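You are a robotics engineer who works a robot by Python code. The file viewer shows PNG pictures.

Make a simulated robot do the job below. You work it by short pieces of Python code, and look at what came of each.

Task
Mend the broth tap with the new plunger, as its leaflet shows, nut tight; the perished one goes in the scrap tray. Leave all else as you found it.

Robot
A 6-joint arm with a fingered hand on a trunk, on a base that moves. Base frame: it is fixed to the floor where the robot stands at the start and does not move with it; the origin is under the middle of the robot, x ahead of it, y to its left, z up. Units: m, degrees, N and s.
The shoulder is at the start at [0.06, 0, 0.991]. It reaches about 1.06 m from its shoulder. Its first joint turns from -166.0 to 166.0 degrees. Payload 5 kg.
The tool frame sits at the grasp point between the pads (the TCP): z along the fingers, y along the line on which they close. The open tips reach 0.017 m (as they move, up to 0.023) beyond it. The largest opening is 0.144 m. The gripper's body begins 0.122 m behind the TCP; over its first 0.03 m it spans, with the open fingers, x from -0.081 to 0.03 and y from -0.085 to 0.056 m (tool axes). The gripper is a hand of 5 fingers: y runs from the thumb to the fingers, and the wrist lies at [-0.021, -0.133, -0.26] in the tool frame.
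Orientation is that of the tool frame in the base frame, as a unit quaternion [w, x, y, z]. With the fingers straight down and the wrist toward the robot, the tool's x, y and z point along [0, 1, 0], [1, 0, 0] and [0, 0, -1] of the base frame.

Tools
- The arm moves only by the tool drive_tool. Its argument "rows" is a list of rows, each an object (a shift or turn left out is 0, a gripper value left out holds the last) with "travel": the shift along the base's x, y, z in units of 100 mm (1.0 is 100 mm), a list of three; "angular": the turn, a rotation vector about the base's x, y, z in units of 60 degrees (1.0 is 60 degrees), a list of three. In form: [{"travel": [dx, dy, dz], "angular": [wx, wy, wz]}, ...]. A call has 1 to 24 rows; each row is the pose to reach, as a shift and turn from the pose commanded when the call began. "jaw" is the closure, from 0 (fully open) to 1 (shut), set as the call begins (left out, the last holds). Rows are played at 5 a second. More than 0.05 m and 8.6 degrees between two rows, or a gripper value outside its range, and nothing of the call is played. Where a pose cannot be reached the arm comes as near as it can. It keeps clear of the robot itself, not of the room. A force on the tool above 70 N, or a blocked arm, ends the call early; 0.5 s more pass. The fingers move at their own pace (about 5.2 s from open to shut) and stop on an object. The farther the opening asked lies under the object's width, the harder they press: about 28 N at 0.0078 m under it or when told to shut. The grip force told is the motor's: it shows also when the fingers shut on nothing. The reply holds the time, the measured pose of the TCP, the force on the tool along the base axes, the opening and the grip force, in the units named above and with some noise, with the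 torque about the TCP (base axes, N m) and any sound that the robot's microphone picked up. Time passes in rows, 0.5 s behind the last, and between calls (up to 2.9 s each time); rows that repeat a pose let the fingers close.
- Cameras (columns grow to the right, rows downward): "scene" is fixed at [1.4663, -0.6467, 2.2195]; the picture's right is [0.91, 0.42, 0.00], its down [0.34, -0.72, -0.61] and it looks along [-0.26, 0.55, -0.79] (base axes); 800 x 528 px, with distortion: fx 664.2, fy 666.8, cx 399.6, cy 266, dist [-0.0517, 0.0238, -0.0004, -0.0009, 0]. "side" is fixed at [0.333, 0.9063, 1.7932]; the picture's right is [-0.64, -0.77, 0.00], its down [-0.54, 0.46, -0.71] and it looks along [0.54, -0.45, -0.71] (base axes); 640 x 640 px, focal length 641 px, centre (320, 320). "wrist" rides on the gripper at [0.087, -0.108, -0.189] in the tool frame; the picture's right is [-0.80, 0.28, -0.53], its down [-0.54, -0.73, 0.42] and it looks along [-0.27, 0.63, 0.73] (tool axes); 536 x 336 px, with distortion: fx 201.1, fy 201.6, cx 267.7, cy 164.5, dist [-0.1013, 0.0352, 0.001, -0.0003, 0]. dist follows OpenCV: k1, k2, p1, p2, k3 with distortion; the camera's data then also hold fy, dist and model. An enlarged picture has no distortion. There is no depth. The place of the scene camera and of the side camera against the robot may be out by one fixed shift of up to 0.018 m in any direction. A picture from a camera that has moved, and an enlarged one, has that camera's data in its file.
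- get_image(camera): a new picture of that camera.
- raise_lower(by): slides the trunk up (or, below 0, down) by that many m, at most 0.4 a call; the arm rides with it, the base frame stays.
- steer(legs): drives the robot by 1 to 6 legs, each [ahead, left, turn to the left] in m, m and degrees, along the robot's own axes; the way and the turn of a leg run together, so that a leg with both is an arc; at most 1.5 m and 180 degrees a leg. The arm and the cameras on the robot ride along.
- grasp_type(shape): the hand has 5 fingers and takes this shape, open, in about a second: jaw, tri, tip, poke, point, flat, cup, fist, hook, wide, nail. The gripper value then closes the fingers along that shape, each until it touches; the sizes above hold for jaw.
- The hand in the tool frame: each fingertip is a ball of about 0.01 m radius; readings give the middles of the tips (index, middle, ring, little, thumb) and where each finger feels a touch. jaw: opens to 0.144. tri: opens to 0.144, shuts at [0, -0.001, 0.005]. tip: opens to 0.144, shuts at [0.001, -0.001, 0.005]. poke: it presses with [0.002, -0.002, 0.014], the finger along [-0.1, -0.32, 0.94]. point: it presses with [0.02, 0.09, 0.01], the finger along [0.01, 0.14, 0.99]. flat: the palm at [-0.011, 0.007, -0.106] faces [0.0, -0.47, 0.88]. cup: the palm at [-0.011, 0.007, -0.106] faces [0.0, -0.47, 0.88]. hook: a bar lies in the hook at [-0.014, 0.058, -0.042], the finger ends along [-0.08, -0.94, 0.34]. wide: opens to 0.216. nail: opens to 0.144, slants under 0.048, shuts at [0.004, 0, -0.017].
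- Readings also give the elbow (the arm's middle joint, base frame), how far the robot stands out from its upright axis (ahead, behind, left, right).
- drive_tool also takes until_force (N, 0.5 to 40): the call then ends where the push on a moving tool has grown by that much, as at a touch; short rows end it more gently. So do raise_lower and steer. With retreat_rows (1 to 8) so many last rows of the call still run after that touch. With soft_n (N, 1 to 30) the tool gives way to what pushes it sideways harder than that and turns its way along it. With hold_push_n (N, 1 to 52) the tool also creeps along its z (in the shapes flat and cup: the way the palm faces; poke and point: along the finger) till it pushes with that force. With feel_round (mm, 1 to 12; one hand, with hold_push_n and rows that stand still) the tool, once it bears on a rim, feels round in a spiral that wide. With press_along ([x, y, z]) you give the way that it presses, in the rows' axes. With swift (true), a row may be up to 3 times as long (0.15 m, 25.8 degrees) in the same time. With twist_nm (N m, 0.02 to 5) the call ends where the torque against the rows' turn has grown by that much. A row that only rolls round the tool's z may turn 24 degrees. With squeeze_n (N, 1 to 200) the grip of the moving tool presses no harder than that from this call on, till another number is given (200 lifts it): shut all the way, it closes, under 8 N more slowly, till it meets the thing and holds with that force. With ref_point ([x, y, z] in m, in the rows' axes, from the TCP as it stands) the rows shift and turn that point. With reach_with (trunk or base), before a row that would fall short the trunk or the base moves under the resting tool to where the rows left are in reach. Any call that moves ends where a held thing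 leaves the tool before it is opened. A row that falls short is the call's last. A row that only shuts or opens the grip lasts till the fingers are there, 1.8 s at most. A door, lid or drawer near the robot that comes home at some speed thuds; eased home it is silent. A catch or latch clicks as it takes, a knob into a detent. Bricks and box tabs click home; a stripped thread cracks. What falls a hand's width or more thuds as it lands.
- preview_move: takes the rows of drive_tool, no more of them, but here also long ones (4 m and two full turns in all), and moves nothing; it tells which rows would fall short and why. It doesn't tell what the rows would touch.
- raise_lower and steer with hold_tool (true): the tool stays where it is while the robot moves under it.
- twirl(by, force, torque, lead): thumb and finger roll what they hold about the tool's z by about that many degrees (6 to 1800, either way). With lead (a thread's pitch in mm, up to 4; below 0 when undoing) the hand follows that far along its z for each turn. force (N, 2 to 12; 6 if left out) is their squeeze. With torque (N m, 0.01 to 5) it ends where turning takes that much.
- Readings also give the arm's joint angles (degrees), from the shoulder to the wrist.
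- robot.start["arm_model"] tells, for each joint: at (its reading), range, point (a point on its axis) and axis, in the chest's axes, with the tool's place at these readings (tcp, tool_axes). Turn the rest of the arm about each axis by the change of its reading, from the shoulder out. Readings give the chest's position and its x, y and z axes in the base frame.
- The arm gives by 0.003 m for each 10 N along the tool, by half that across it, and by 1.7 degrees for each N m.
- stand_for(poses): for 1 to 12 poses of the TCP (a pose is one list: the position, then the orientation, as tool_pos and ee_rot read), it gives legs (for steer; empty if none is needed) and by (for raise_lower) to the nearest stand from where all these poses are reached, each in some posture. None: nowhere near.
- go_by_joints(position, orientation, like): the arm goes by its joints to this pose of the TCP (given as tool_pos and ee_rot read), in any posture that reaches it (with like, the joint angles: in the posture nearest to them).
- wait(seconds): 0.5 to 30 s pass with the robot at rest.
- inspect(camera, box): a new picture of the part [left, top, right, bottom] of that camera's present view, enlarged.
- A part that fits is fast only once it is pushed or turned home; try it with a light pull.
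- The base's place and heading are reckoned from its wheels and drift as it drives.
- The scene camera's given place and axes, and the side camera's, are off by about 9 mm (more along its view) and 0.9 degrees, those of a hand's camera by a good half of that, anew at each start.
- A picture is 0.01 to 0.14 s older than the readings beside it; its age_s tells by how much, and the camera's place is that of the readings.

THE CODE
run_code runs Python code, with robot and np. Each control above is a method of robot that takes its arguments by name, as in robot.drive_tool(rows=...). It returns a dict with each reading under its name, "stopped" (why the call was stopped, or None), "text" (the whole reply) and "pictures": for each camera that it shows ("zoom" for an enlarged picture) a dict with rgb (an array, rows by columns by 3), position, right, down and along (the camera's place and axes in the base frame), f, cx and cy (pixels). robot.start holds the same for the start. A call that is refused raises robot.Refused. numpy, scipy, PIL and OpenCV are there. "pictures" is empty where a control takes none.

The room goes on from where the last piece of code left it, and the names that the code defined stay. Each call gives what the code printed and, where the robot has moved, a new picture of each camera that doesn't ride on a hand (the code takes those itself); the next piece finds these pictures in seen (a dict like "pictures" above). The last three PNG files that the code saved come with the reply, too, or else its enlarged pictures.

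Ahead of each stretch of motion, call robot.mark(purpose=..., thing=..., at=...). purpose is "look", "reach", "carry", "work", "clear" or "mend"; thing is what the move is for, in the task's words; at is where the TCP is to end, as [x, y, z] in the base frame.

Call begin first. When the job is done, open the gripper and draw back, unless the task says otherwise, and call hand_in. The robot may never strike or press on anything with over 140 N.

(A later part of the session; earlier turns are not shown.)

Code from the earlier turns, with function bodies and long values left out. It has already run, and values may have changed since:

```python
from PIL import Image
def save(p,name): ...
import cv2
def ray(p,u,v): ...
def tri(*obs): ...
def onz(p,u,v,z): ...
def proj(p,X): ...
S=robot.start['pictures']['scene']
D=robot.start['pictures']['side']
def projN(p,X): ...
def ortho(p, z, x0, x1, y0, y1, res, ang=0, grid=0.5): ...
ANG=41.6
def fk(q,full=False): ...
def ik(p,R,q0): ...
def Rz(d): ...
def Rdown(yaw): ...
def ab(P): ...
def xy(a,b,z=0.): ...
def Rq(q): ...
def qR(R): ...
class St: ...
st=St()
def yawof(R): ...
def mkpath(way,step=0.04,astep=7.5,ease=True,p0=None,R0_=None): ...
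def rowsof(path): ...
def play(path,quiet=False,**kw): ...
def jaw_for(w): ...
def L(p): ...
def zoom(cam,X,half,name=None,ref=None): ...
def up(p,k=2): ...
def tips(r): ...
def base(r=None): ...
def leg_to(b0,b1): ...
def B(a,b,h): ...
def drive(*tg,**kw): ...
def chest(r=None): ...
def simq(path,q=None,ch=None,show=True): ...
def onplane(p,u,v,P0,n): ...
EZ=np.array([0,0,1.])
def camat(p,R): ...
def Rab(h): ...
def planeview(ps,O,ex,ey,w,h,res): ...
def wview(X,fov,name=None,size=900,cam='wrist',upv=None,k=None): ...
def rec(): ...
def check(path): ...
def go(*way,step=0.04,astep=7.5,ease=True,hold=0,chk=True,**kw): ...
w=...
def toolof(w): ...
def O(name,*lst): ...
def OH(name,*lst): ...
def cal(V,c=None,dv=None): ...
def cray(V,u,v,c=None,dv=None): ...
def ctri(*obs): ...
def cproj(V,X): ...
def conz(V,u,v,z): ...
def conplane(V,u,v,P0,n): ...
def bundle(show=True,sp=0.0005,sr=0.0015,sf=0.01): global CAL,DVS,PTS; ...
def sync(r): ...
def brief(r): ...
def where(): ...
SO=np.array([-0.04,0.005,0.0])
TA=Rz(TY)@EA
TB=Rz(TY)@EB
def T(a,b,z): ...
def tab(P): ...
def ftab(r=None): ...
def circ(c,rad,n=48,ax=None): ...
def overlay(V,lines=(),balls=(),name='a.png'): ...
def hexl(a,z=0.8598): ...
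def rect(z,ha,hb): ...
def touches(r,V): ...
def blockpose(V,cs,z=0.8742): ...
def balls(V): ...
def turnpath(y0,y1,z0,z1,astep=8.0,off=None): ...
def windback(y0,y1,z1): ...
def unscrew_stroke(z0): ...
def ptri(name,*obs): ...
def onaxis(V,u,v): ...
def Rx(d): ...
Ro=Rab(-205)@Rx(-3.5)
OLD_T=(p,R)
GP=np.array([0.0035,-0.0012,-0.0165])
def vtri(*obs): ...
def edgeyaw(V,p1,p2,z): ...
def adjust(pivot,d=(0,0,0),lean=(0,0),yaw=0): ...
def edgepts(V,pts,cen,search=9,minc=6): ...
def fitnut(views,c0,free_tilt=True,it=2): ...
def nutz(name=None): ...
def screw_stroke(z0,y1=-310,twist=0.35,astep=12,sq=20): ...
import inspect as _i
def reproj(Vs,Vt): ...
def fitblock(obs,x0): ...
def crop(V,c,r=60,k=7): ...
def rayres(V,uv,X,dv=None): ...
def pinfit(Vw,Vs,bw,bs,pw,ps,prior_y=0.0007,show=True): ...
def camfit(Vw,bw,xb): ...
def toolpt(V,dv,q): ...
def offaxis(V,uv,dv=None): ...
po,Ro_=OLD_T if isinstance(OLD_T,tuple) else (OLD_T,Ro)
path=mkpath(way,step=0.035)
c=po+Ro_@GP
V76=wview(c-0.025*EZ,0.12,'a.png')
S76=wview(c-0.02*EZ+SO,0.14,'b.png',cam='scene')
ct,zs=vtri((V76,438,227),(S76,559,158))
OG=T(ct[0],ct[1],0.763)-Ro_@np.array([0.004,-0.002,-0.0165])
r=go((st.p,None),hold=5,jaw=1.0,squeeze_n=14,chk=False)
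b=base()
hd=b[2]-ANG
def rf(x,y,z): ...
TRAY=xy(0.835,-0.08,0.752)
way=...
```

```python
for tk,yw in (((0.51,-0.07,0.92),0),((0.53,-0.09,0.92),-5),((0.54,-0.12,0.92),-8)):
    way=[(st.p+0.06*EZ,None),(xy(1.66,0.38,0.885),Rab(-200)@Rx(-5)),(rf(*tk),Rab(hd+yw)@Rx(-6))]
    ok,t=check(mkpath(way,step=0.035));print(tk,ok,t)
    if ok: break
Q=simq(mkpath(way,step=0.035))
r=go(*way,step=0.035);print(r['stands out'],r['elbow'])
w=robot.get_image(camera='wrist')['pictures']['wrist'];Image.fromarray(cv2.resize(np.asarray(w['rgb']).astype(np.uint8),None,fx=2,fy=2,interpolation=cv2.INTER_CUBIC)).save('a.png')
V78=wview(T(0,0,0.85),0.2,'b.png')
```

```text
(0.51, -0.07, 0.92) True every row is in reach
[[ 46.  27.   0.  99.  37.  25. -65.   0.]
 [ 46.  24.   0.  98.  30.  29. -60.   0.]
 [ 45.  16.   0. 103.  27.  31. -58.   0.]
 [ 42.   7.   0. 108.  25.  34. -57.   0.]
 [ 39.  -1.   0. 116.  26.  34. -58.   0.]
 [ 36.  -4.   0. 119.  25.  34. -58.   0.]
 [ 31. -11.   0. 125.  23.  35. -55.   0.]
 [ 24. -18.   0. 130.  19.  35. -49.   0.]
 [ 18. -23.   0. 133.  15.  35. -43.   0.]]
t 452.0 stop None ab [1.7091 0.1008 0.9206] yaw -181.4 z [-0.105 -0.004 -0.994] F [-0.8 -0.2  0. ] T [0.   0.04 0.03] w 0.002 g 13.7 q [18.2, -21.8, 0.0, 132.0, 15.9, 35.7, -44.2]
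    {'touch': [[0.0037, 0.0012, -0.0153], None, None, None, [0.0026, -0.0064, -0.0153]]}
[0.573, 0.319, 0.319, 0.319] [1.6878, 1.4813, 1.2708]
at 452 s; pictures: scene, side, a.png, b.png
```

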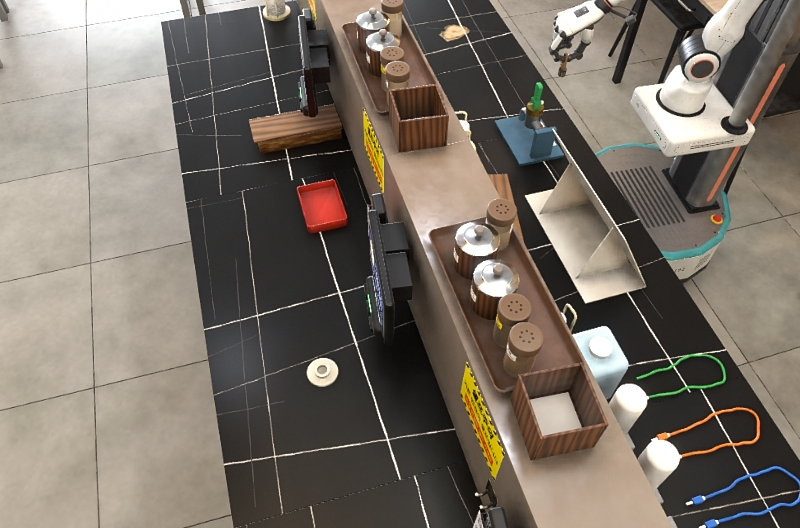

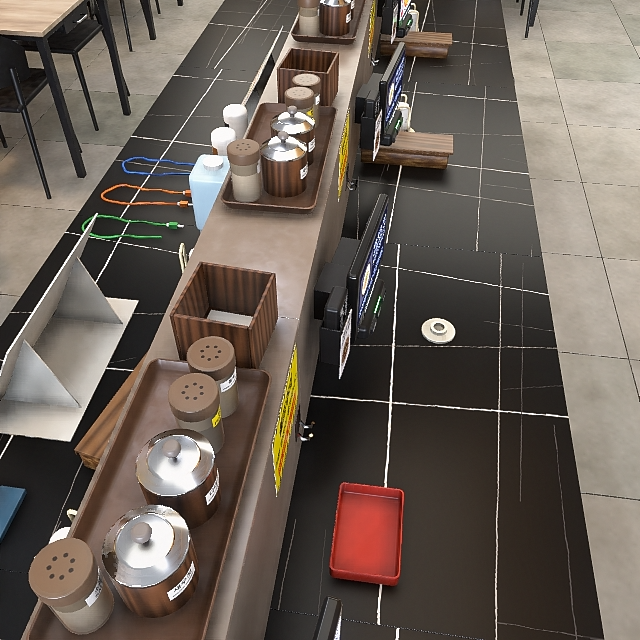

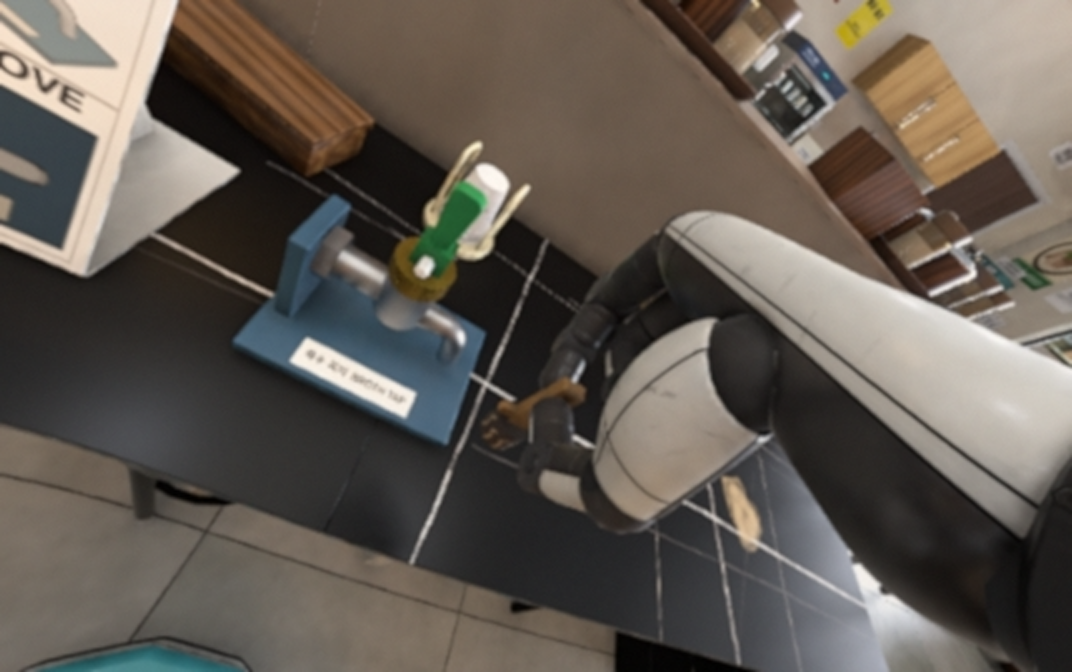

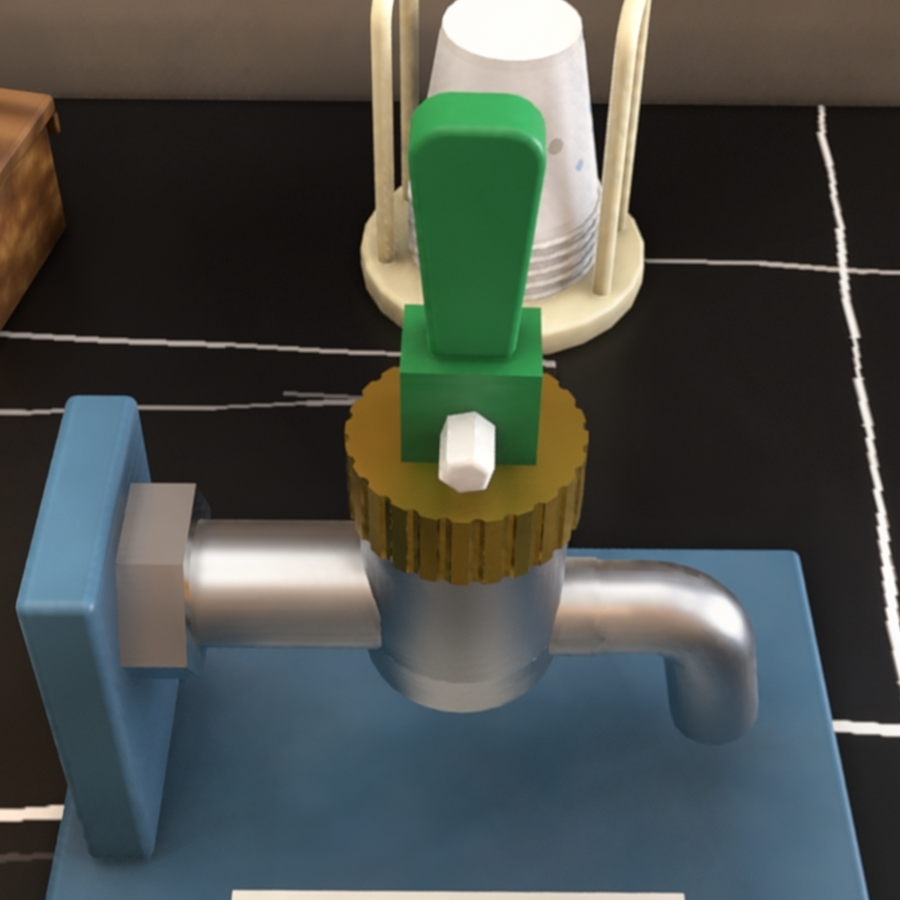

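```python
ks=['V2a','V2b','V3a','V3b','V3c','V4a','V4b','V4c','V5a','V5b','V6a','V6b']
ims=[]
for k in ks:
    im=cv2.resize(np.asarray(globals()[k]['rgb']).astype(np.uint8),(450,450)).copy();cv2.putText(im,k,(5,25),0,0.8,(255,0,0),2);ims.append(im)
Image.fromarray(np.vstack([np.hstack(ims[i:i+4]) for i in range(0,12,4)])).save('a.png')
```

```text
at 452 s; pictures: a.png
```

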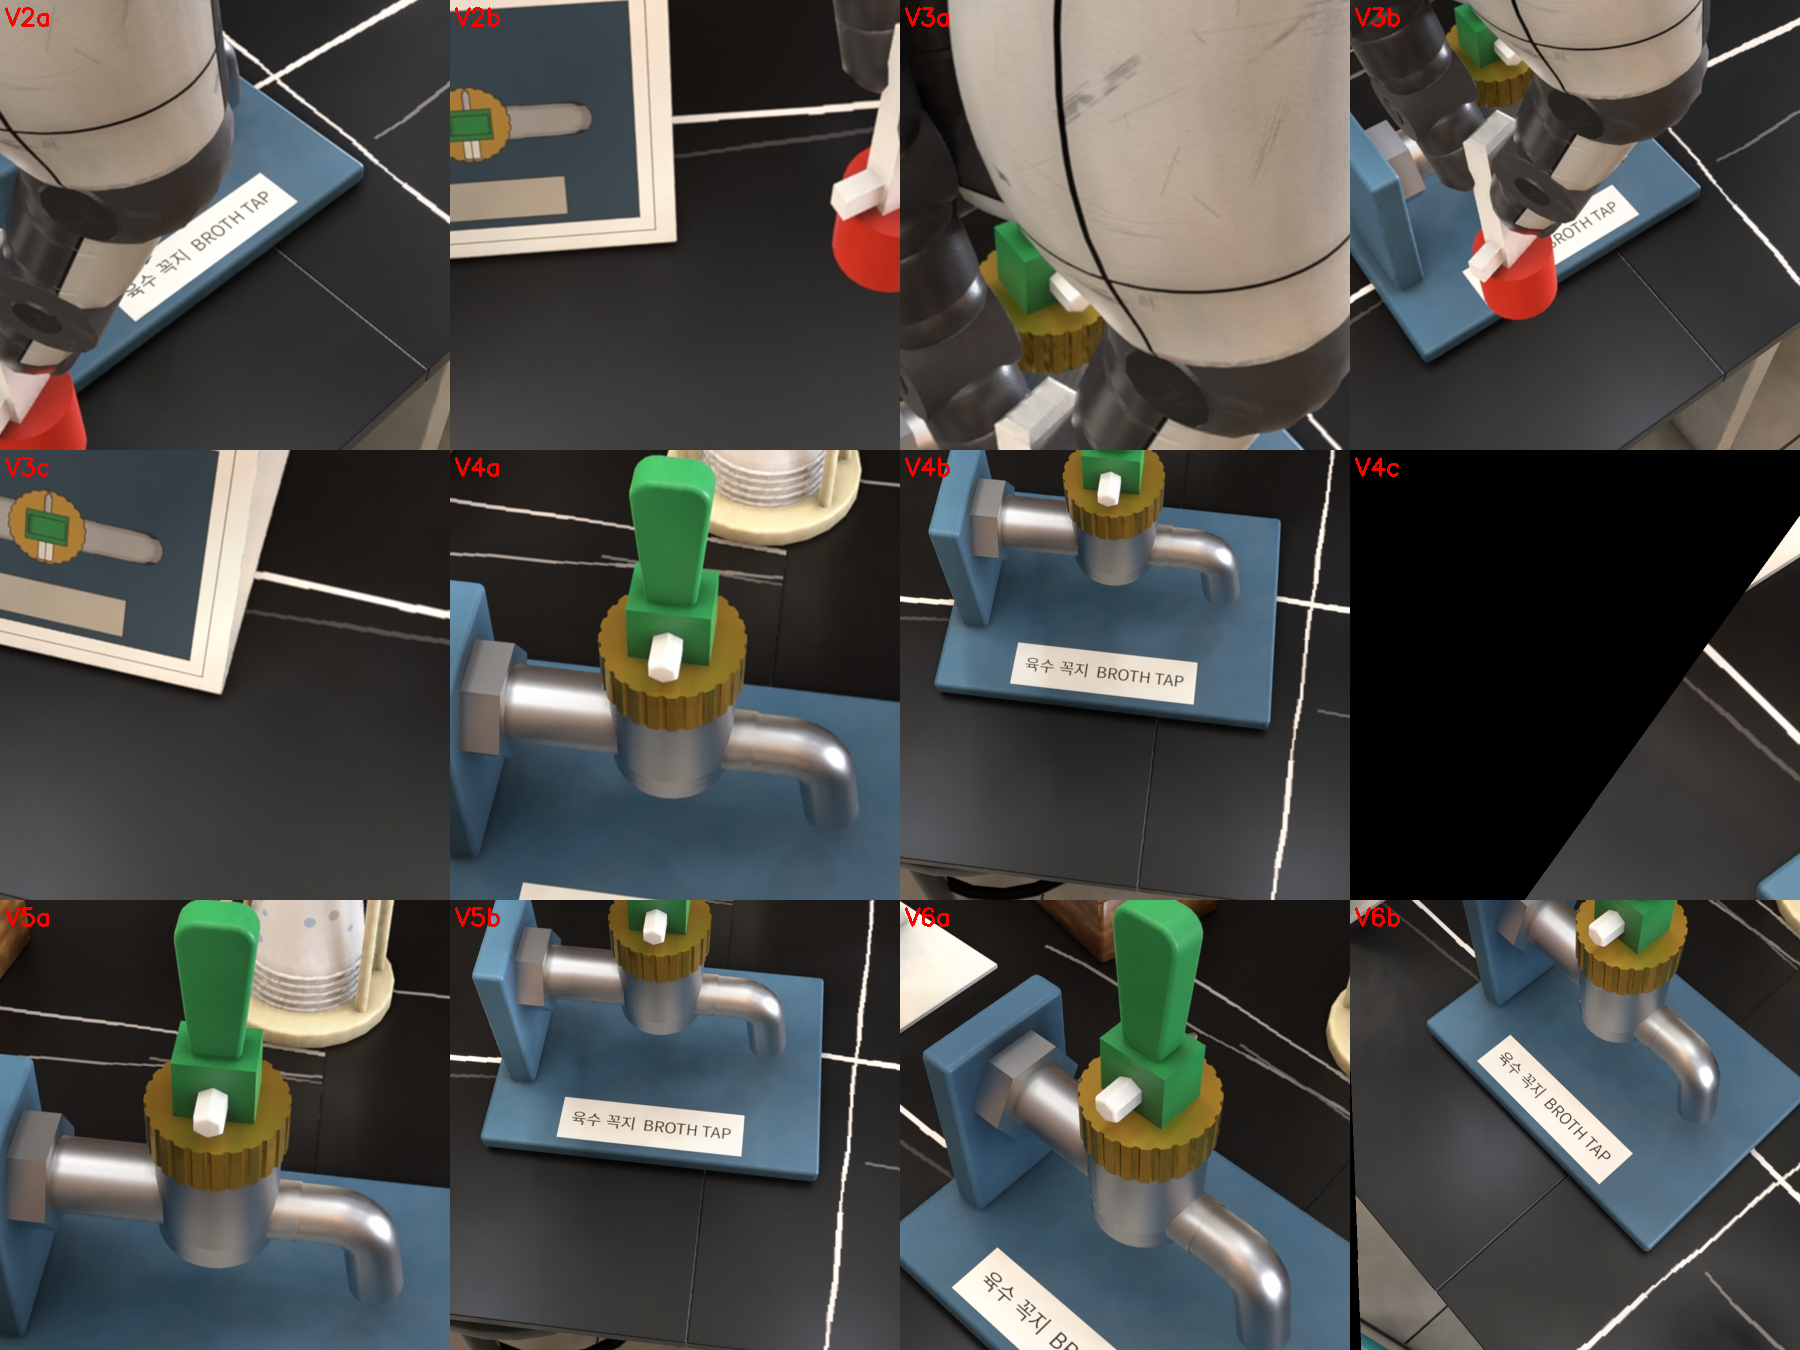

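```python
def sweep(tg,b0=None):
    b0=base() if b0 is None else b0;hp=Rz(-b0[2])@(st.p-np.r_[b0[:2],0])
    for t in tg:
        lg=leg_to(b0,t);th=np.radians(lg[2]);row=[]
        for f in(0.25,0.5,0.75,1):
            a=th*f;Vm=np.eye(2)*f if abs(th)<1e-6 else np.array([[np.sin(a),-(1-np.cos(a))],[1-np.cos(a),np.sin(a)]])/th
            c_=np.r_[b0[:2],0]+Rz(b0[2])@np.r_[Vm@lg[:2],0];h_=c_+Rz(b0[2]+lg[2]*f)@hp
            row.append('%s|%s'%(ab(c_)[:2].round(2),ab(h_)[:2].round(2)))
        print('  '.join(row));b0=t
tg=[B(2.225,0.31,-225),B(2.21,0.68,-266),B(2.16,1.36,-248),B(1.85,1.57,-190),B(1.0,1.56,-180)]
sweep(tg)
robot.mark(purpose='carry',thing='perished plunger',at=L(TRAY))
r=drive(*tg)
W80=robot.get_image(camera='wrist')['pictures']['wrist'];Image.fromarray(cv2.resize(np.asarray(W80['rgb']).astype(np.uint8),None,fx=2,fy=2,interpolation=cv2.INTER_CUBIC)).save('a.png')
```

```text
[2.2  0.09]|[1.72 0.27]  [2.19 0.16]|[1.75 0.43]  [2.2  0.24]|[1.82 0.58]  [2.22 0.31]|[1.91 0.72]
[2.2 0.4]|[1.96 0.86]  [2.18 0.49]|[2.04 0.99]  [2.19 0.59]|[2.13 1.1 ]  [2.21 0.68]|[2.24 1.19]
[2.22 0.85]|[2.21 1.37]  [2.21 1.02]|[2.17 1.53]  [2.19 1.19]|[2.11 1.7 ]  [2.16 1.36]|[2.03 1.86]
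[2.11 1.44]|[1.86 1.89]  [2.03 1.51]|[1.68 1.88]  [1.95 1.55]|[1.51 1.82]  [1.85 1.57]|[1.36 1.73]
[1.64 1.58]|[1.14 1.72]  [1.42 1.58]|[0.92 1.7 ]  [1.21 1.58]|[0.71 1.67]  [1.   1.56]|[0.49 1.63]
legs [[0.112, -0.278, -43.6], [0.35, -0.143, -41.0], [0.677, -0.105, 18.0], [0.389, 0.033, 58.0], [0.847, 0.084, 10.0]]
t 466.6 stop None ab [0.4543 1.5686 0.9189] yaw -178.5 z [-0.105 -0.002 -0.995] F [-0.2  1.   0.3] T [ 0.01 -0.01 -0.02] w 0.0022 g 13.6 q [18.1, -21.9, 0.0, 132.1, 15.8, 35.4, -44.1]
    {'touch': [[0.003, 0.0022, -0.0135], None, None, None, [0.0028, -0.0071, -0.0154]]}
base ab [0.9664 1.5117] -178.2 [0.574, 0.319, 0.319, 0.319]
at 467 s; pictures: scene, side, a.png
```

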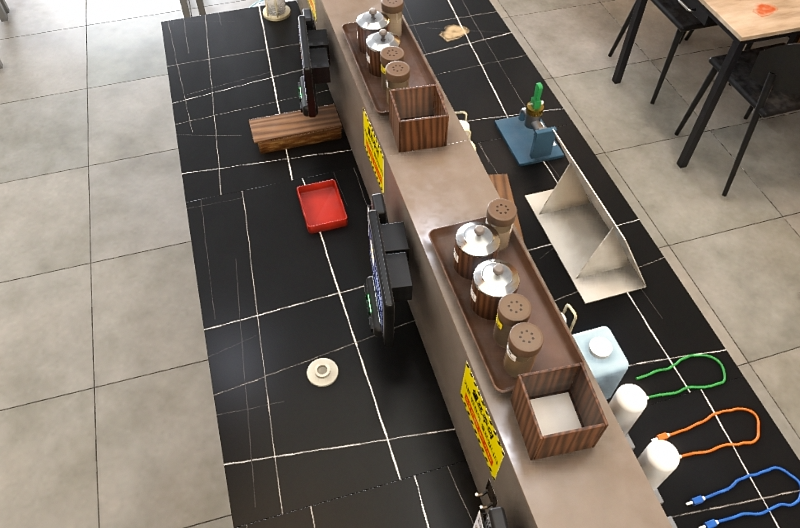

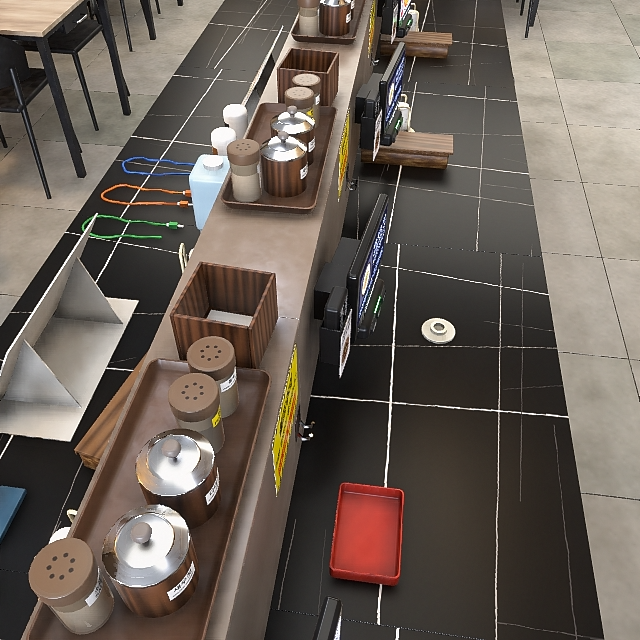

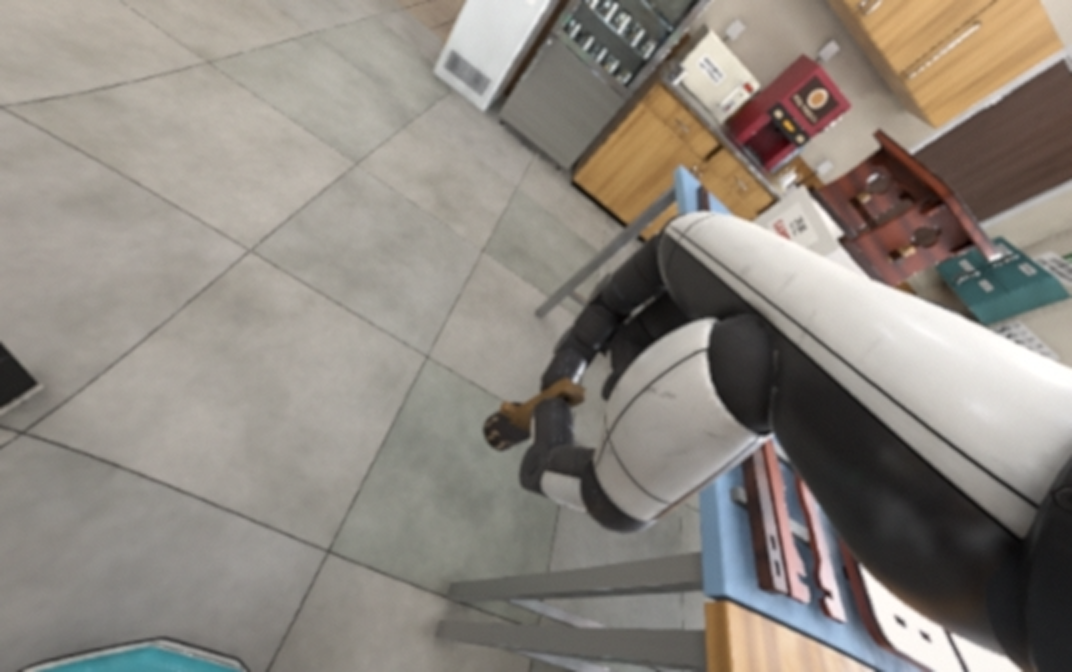

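```python
print('corner',ab(onz(W80,21,193.5,0.70)),ab(onz(W80,0,171,0.70)),ab(onz(W80,0,205,0.70)))
print('legs',ab(onz(W80,224,296,0.0)),ab(onz(W80,219,315,0.0)),ab(onz(W80,269,158,0.0)),'fridge',ab(onz(W80,217,36,0.0)),ab(onz(W80,242,55,0.0)))
tg=[B(0.40,1.57,-172),B(0.0,1.25,-115),B(-0.06,0.70,-88),B(-0.03,0.16,-22)]
sweep(tg)
for bb in (B(-0.03,0.16,-22),B(0.0,0.1,-20),B(0.02,0.05,-15)):
    c_=np.r_[bb[:2],0.928];Rc=Rz(bb[2])
    p0=np.r_[bb[:2],0]+Rc@np.array([0.51,-0.07,0.92]);R0_=Rab(bb[2]-ANG)@Rx(-6)
    simq(mkpath([(TRAY+0.1*EZ,Rab(0)@Rx(-6)),(TRAY,None)],p0=p0,R0_=R0_),ch=(c_,Rc))
save(zoom('scene',(345,215),70,ref=S),'a.png');save(zoom('side',(360,500),140,ref=D),'b.png')
```

```text
corner [0.5079 1.2962 0.7   ] [0.493  1.2561 0.7   ] [0.528  1.2953 0.7   ]
legs [0.385  1.9223 0.    ] [0.4671 1.9312 0.    ] [-0.6674  1.8834  0.    ] fridge [-1.9155  0.7074  0.    ] [-1.938   1.0675  0.    ]
[0.83 1.53]|[0.31 1.58]  [0.68 1.55]|[0.17 1.58]  [0.54 1.56]|[0.03 1.58]  [0.4  1.57]|[-0.12  1.57]
[0.27 1.53]|[-0.23  1.4 ]  [0.16 1.46]|[-0.29  1.22]  [0.07 1.37]|[-0.31  1.02]  [-0.    1.25]|[-0.28  0.82]
[-0.04  1.12]|[-0.27  0.65]  [-0.06  0.98]|[-0.24  0.49]  [-0.07  0.84]|[-0.18  0.34]  [-0.06  0.7 ]|[-0.12  0.19]
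[-0.11  0.57]|[-0.02  0.06]  [-0.12  0.43]|[ 0.11 -0.03]  [-0.1   0.29]|[ 0.26 -0.09]  [-0.03  0.16]|[ 0.42 -0.1 ]
[[ 16. -19.   0. 130.  16.  33. -42.   0.]
 [ 13. -13.   0. 126.  16.  31. -41.   0.]
 [  8.  -2.   0. 117.  17.  29. -41.   0.]
 [  4.   9.   0. 106.  18.  29. -42.   0.]
 [  2.  21.   0.  92.  17.  32. -43.   0.]
 [  1.  27.   0.  85.  16.  34. -43.   0.]
 [ -1.  40.   0.  66.  12.  41. -44.   0.]
 [ -2.  48.   0.  59.  15.  40. -46.   0.]
 [ -2.  51.   0.  62.  21.  34. -50.   0.]]
[[ 16. -19.   0. 130.  15.  33. -42.   0.]
 [ 12. -13.   0. 127.  15.  31. -40.   0.]
 [  7.  -3.   0. 118.  16.  28. -38.   0.]
 [  4.   3.   0. 113.  16.  27. -38.   0.]
 [  1.  14.   0. 101.  16.  28. -38.   0.]
 [ -2.  25.   0.  88.  15.  31. -39.   0.]
 [ -3.  31.   0.  79.  13.  34. -40.   0.]
 [ -4.  39.   0.  74.  17.  31. -43.   0.]
 [ -4.  42.   0.  77.  25.  25. -48.   0.]]
[[ 16. -19.   0. 130.  15.  33. -42.   0.]
 [ 12. -13.   0. 127.  15.  30. -39.   0.]
 [  7.  -2.   0. 118.  15.  27. -36.   0.]
 [  5.   3.   0. 113.  15.  26. -35.   0.]
 [  1.  15.   0. 101.  14.  27. -35.   0.]
 [  0.  20.   0.  95.  13.  28. -35.   0.]
 [ -2.  31.   0.  81.  12.  31. -35.   0.]
 [ -2.  34.   0.  83.  16.  27. -38.   0.]
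 [ -2.  37.   0.  85.  26.  20. -44.   0.]]
at 467 s; pictures: a.png, b.png
```

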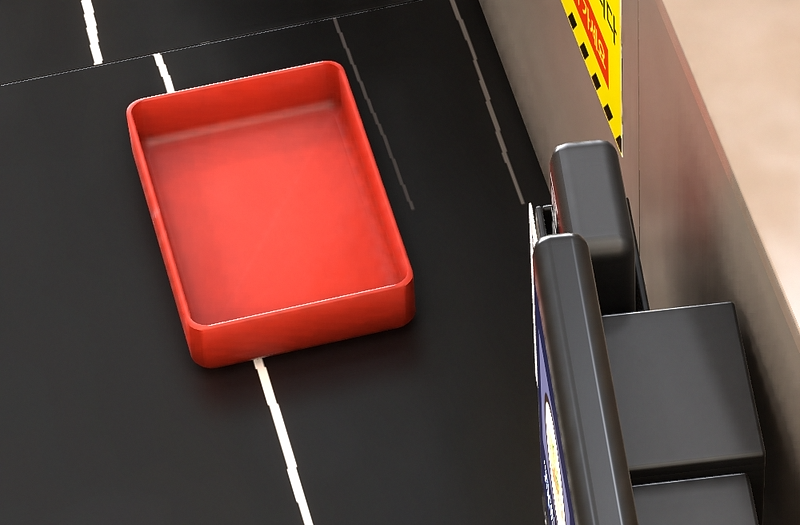

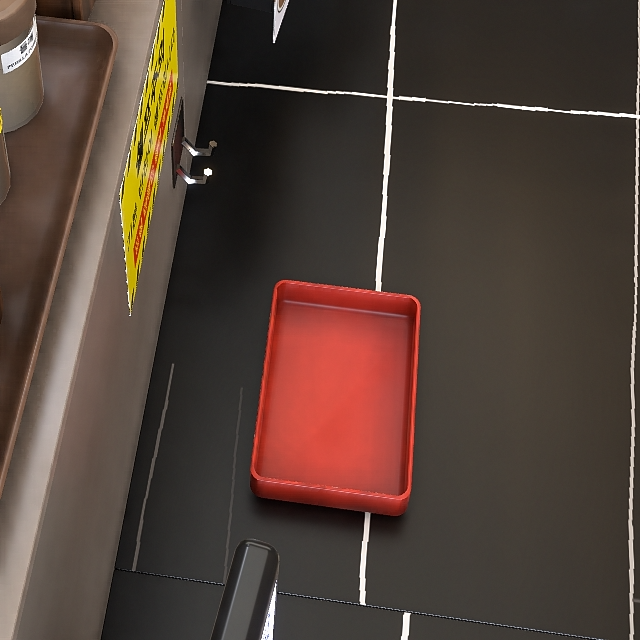

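```python
print('cam',ab(W80['position']))
Sn=seen['scene']
o1=ortho(W80,0,-1.2,1.2,0.0,2.4,0.003,ang=ANG,grid=0.4);o2=ortho(Sn,0,-1.2,1.2,0.0,2.4,0.003,ang=ANG,grid=0.4)
Image.fromarray(np.hstack([o1,o2])).save('a.png')
for uv in ((12.5,216),(125,125),(213.5,178),(165,276),(178,82),(241,125),(103,31)): print(uv,ab(onz(W80,*uv,0)))
print('table edge',[ab(onz(W80,*uv,0.75)).round(3) for uv in((352,300),(350,250),(354,334))])
print('scene tiles',[ab(onz(Sn,*uv,0)).round(3) for uv in((90,260),(92,402),(88,157),(87,84),(87,31))])
```

```text
cam [0.5834 1.4873 1.0966]
(12.5, 216) [0.4473 1.0117 0.    ]
(125, 125) [-0.1584  0.9698  0.    ]
(213.5, 178) [-0.1895  1.5753  0.    ]
(165, 276) [0.4147 1.6158 0.    ]
(178, 82) [-0.7705  0.9314  0.    ]
(241, 125) [-0.8025  1.5363  0.    ]
(103, 31) [-0.7378  0.3121  0.    ]
table edge [array([0.425, 1.935, 0.75 ]), array([0.3  , 1.932, 0.75 ]), array([0.49 , 1.939, 0.75 ])]
scene tiles [array([-0.111,  0.58 ,  0.   ]), array([-0.112, -0.107,  0.   ]), array([-0.115,  1.242,  0.   ]), array([-0.119,  1.836,  0.   ]), array([-0.119,  2.356,  0.   ])]
at 467 s; pictures: a.png
```

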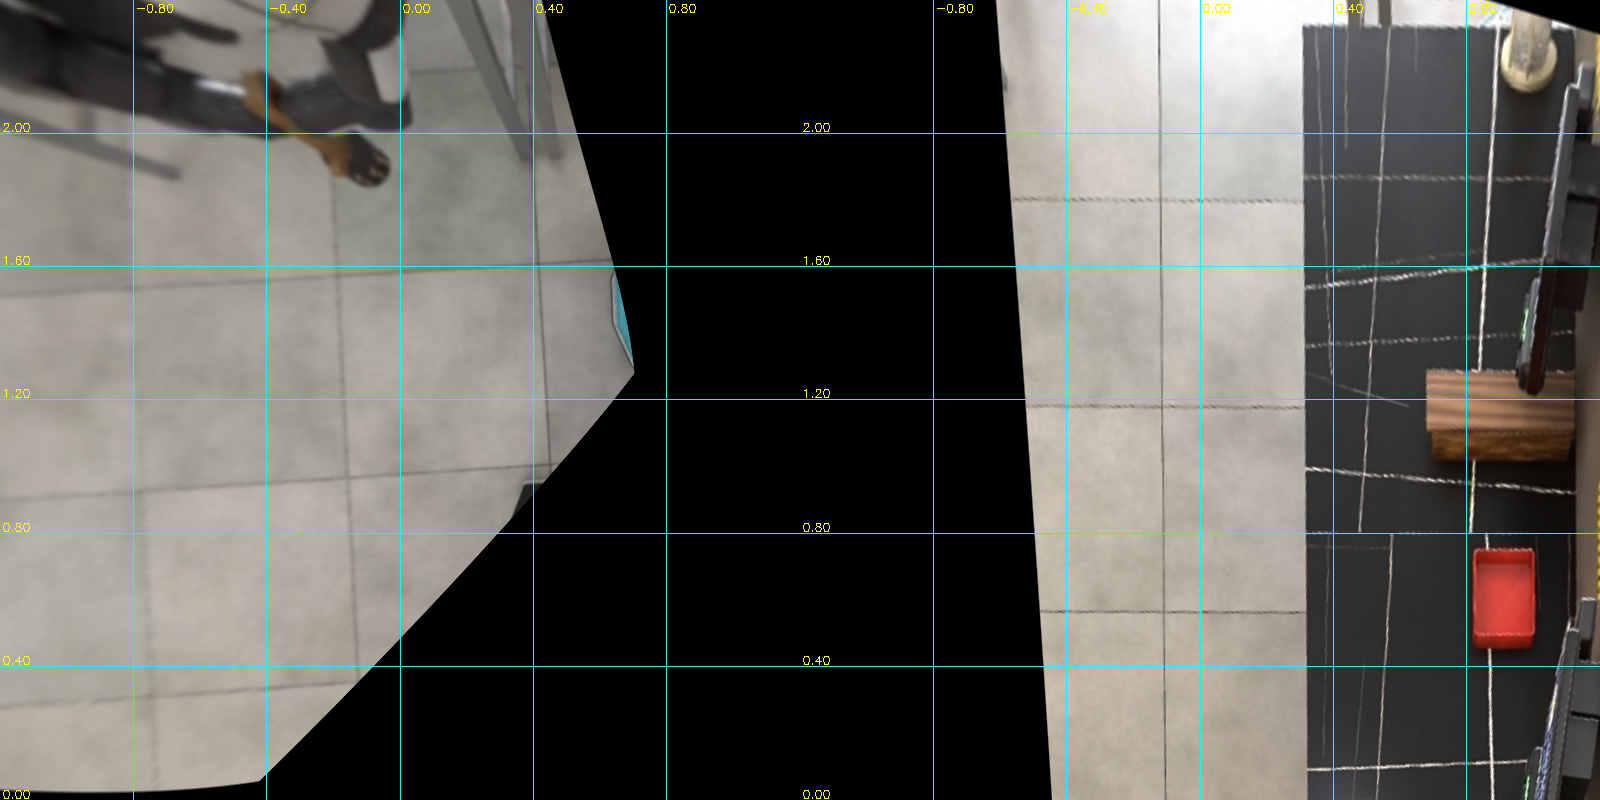

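```python
def Bt(a,b_,h):
    q=np.array([0.38,0.955,0])+Rz(3.5)@np.array([a-0.43,b_-1.12,0]);return B(q[0],q[1],h+3.5)
tg=[Bt(0.42,1.60,-172),Bt(0.0,1.27,-116),Bt(-0.07,0.70,-86),Bt(-0.04,0.10,-20)]
sweep(tg)
robot.mark(purpose='carry',thing='perished plunger',at=L(np.r_[Bt(0.835,-0.08,0)[:2],0.752]))
r=drive(*tg)
W81=robot.get_image(camera='wrist')['pictures']['wrist'];Image.fromarray(cv2.resize(np.asarray(W81['rgb']).astype(np.uint8),None,fx=2,fy=2,interpolation=cv2.INTER_CUBIC)).save('a.png')
V81=wview(np.r_[Bt(0.835,-0.08,0)[:2],0.73],0.6,'b.png')
```

```text
[0.81 1.5 ]|[0.29 1.54]  [0.65 1.49]|[0.14 1.5 ]  [0.5  1.46]|[-0.02  1.45]  [0.34 1.43]|[-0.17  1.4 ]
[0.21 1.38]|[-0.28  1.23]  [0.1  1.31]|[-0.34  1.04]  [0.01 1.2 ]|[-0.36  0.84]  [-0.06  1.08]|[-0.32  0.64]
[-0.1   0.94]|[-0.3   0.46]  [-0.11  0.79]|[-0.25  0.3 ]  [-0.11  0.65]|[-0.19  0.14]  [-0.09  0.51]|[-0.1  -0.01]
[-0.14  0.36]|[-0.   -0.14]  [-0.15  0.2 ]|[ 0.13 -0.24]  [-0.11  0.04]|[ 0.28 -0.3 ]  [-0.03 -0.09]|[ 0.44 -0.31]
legs [[0.631, 0.005, 9.7], [0.556, 0.021, 56.0], [0.579, 0.041, 30.0], [0.526, -0.357, 66.0]]
t 479.0 stop None ab [ 0.3985 -0.3023  0.9184] yaw -18.3 z [ 0.102 -0.033 -0.994] F [-0.4 -0.  -0.5] T [-0.   -0.04 -0.02] w 0.0022 g 13.6 q [18.1, -21.9, 0.0, 132.1, 15.8, 35.4, -44.1]
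    {'touch': [[0.003, 0.001, -0.0136], None, None, None, [0.0024, -0.0072, -0.0151]], 'cut short': 'leg 2, 4'}
base ab [-0.0619 -0.073 ] -18.400000000000002 [0.574, 0.319, 0.319, 0.319]
at 479 s; pictures: scene, side, a.png, b.png
```

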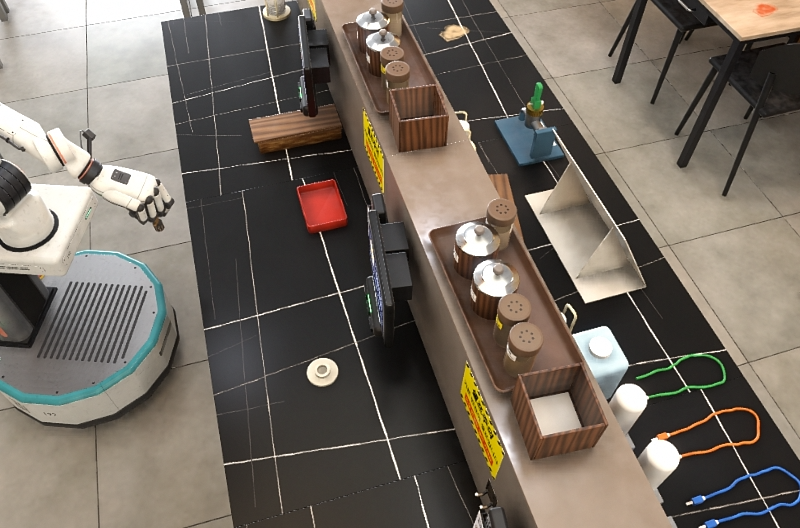

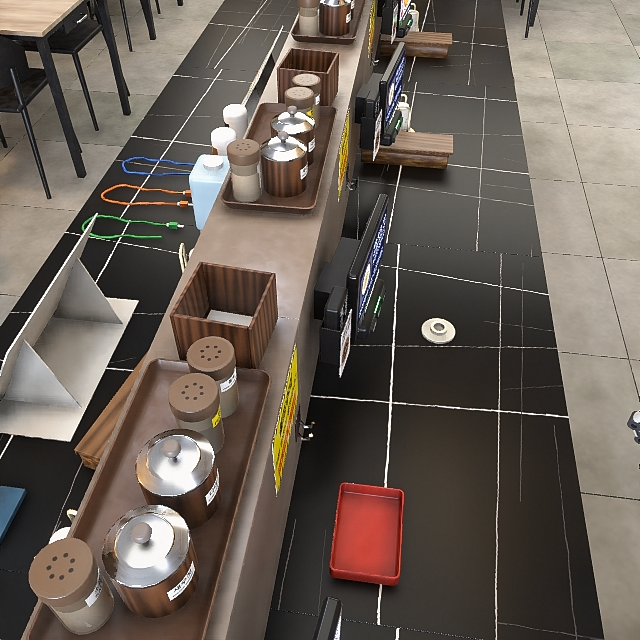

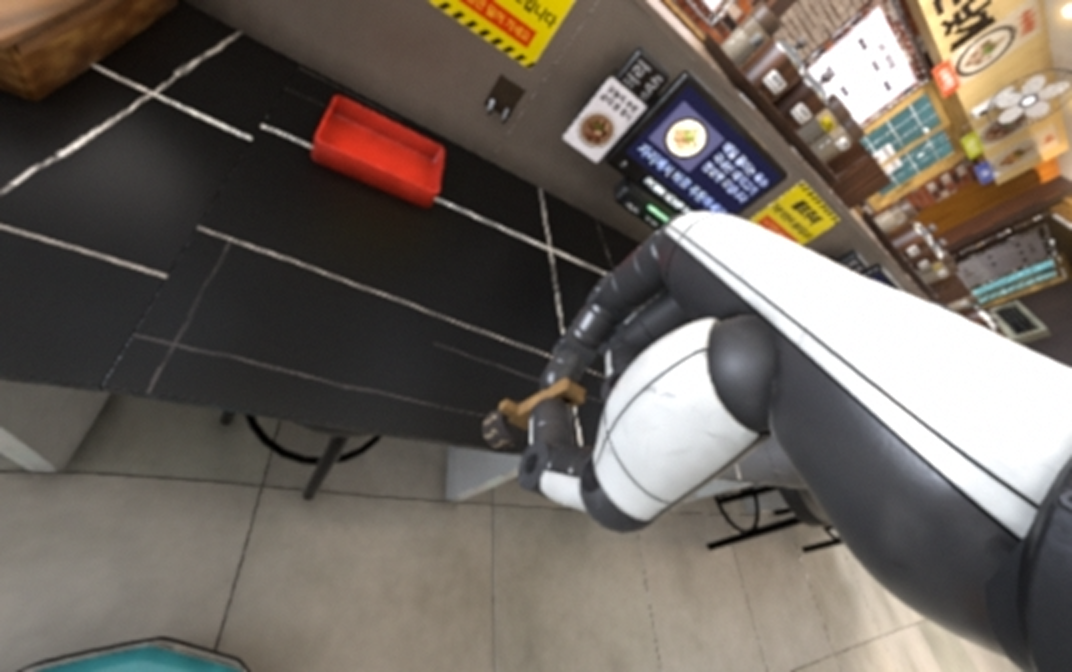

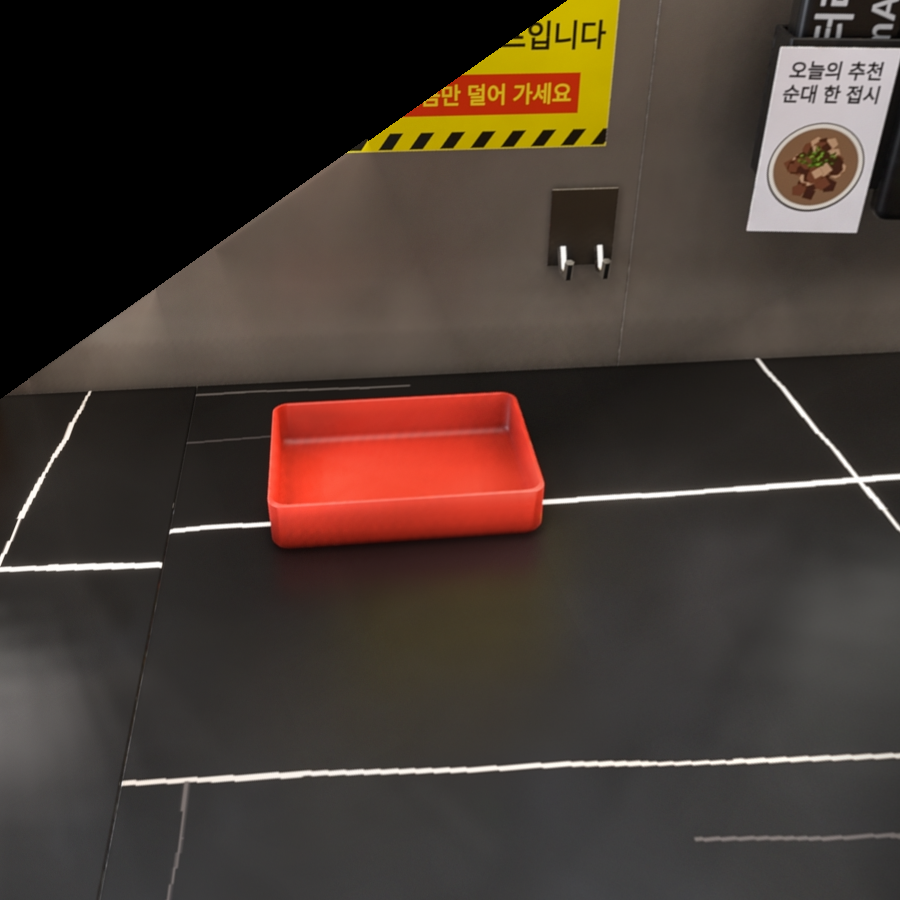

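```python
print(r['text'])
rim=[conz(V81,*uv,0.735) for uv in((272,405),(517,392),(546,488),(266,506))];print([ab(q).round(3) for q in rim]);TC=np.mean(rim,0);print('centre',ab(TC))
print('foot',[ab(conz(V81,*uv,0.70)).round(3) for uv in((272,549),(543,530))],'divider',[ab(conz(V81,*uv,0.70)).round(3) for uv in((92,391),(757,358))])
print('dist',np.linalg.norm(TC[:2]-base()[:2]))
for off in (0,0.015,0.03):
  for yw in (-10,0):
    g=np.r_[TC[:2],0.752]-off*xy(1,0,0)
    way=[(g+0.13*EZ-0.04*xy(1,0,0),Rab(yw)@Rx(-6)),(g+0.05*EZ,None),(g,None)]
    print(off,yw,check(mkpath(way)),simq(mkpath(way),show=False)[-1].round(0))
save(zoom('scene',(150,205),45,ref=S),'a.png')
```

```text
t: 479.0
tool_pos: [0.4969, 0.0385, 0.9198]
ee_rot: [0.029, 0.549, 0.834, 0.045]
contact_force: [-0.3, -0.3, -0.5]
torque: [0.02, -0.03, -0.02]
width: 0.0022
grip_force: 13.6
shape: nail
fingertips: [[0.0052, 0.0086, -0.0157], [-0.0124, -0.0026, -0.0832], [-0.0348, -0.0067, -0.0929], [-0.0518, -0.0077, -0.1001], [0.0027, -0.016, -0.0184]]
touch: [[0.003, 0.001, -0.0136], -, -, -, [0.0024, -0.0072, -0.0151]]
joint angles: [18.1, -21.9, 0.0, 132.1, 15.8, 35.4, -44.1]
elbow: [-0.0397, -0.0781, 1.2722]
trunk travel left (down, up): [-0.337, 0.253]
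robot x, y, heading: [0.0022, -0.0957, 23.2]
stands out: [0.574, 0.319, 0.319, 0.319]
chest position: [0.0017, -0.0956, 0.9284]
chest axes: [[0.9181, 0.3963, 0.0], [-0.3963, 0.9181, -0.0004], [-0.0001, 0.0004, 1.0]]
cut short: leg 2, 4
[array([ 0.898, -0.094,  0.735]), array([ 0.905, -0.266,  0.735]), array([ 0.789, -0.268,  0.735]), array([ 0.782, -0.098,  0.735])]
centre [ 0.8435 -0.1818  0.735 ]
foot [array([ 0.784, -0.099,  0.7  ]), array([ 0.791, -0.269,  0.7  ])] divider [array([0.987, 0.054, 0.7  ]), array([ 1.005, -0.482,  0.7  ])]
dist 0.9118654695362628
0 -10 (True, 'every row is in reach') [-11.  51.   0.  62. -12.  28.  -0.   0.]
0 0 (True, 'every row is in reach') [ -9.  52.   0.  60.   7.  30. -28.   0.]
0.015 -10 (True, 'every row is in reach') [-11.  48.   0.  67. -12.  26.   0.   0.]
0.015 0 (True, 'every row is in reach') [ -9.  49.   0.  65.   9.  28. -29.   0.]
0.03 -10 (True, 'every row is in reach') [-11.  46.   0.  71. -11.  23.   1.   0.]
0.03 0 (True, 'every row is in reach') [ -9.  46.   0.  70.  11.  26. -30.   0.]
at 479 s; pictures: scene, side, a.png
```

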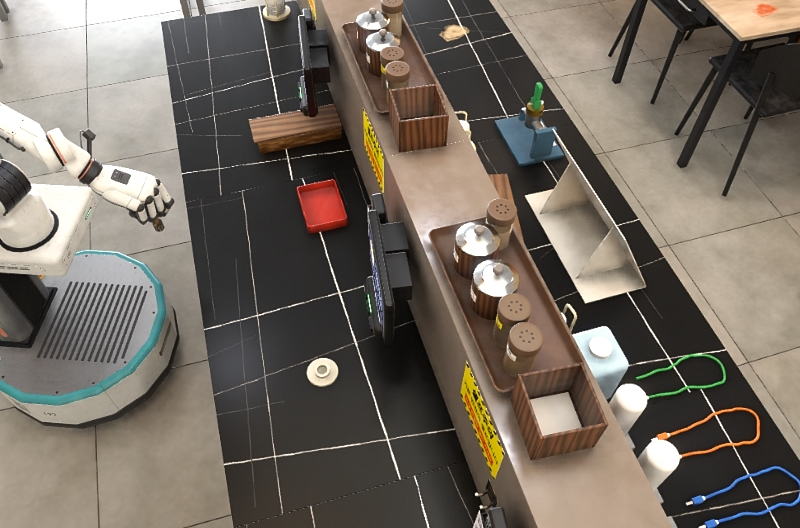

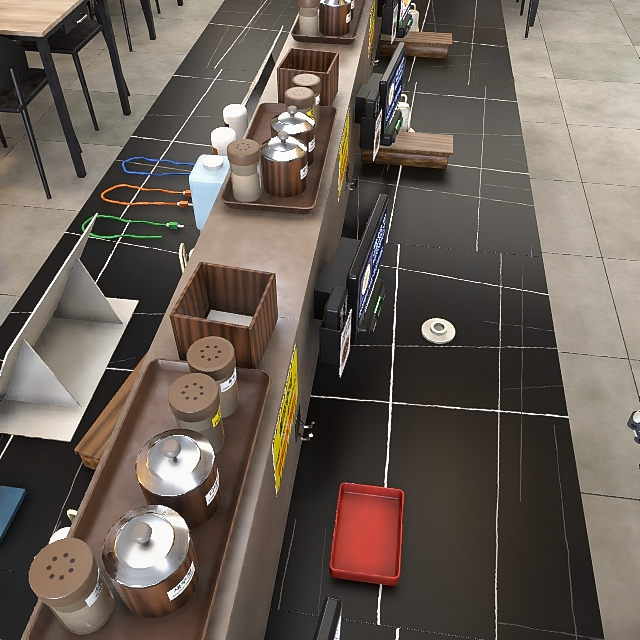

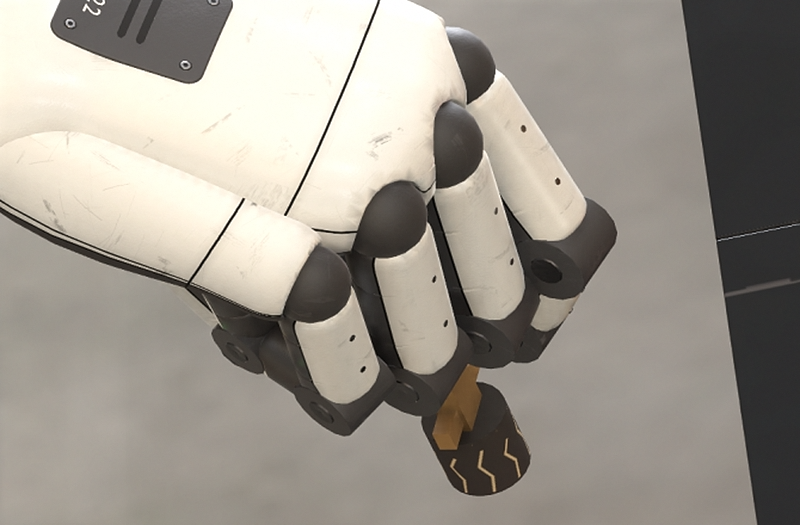

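```python
Rt=Rab(-10)@Rx(-6)
TG=np.r_[TC[:2],0.75]-(Rt@np.array([0.004,-0.008,0.046]))*np.array([1,1,0])-0.005*xy(1,0,0)
robot.mark(purpose='carry',thing='perished plunger',at=L(TG))
r=go((TG+0.125*EZ-0.07*xy(1,0,0),Rt),(TG+0.07*EZ-0.005*xy(1,0,0),Rt),(TG+0.015*EZ,Rt),step=0.03)
c=st.p+Rt@np.array([0.004,-0.004,0.008])
V82=wview(c,0.13,'a.png')
save(zoom('side',(368,525),60,ref=D),'b.png');save(zoom('scene',(322,197),50,ref=S),'c.png')
```

```text
t 483.8 stop None ab [ 0.8404 -0.1859  0.7659] yaw -10.1 z [ 0.1   -0.014 -0.995] F [0.3 0.2 0.3] T [ 0.02  0.01 -0.04] w 0.0018 g 13.8 q [-11.0, 48.9, 0.0, 63.0, -11.8, 29.2, -1.3]
    {'touch': [[0.0038, 0.0001, -0.0148], None, None, None, [0.003, -0.0073, -0.0161]]}
at 484 s; pictures: scene, side, a.png, b.png, c.png
```

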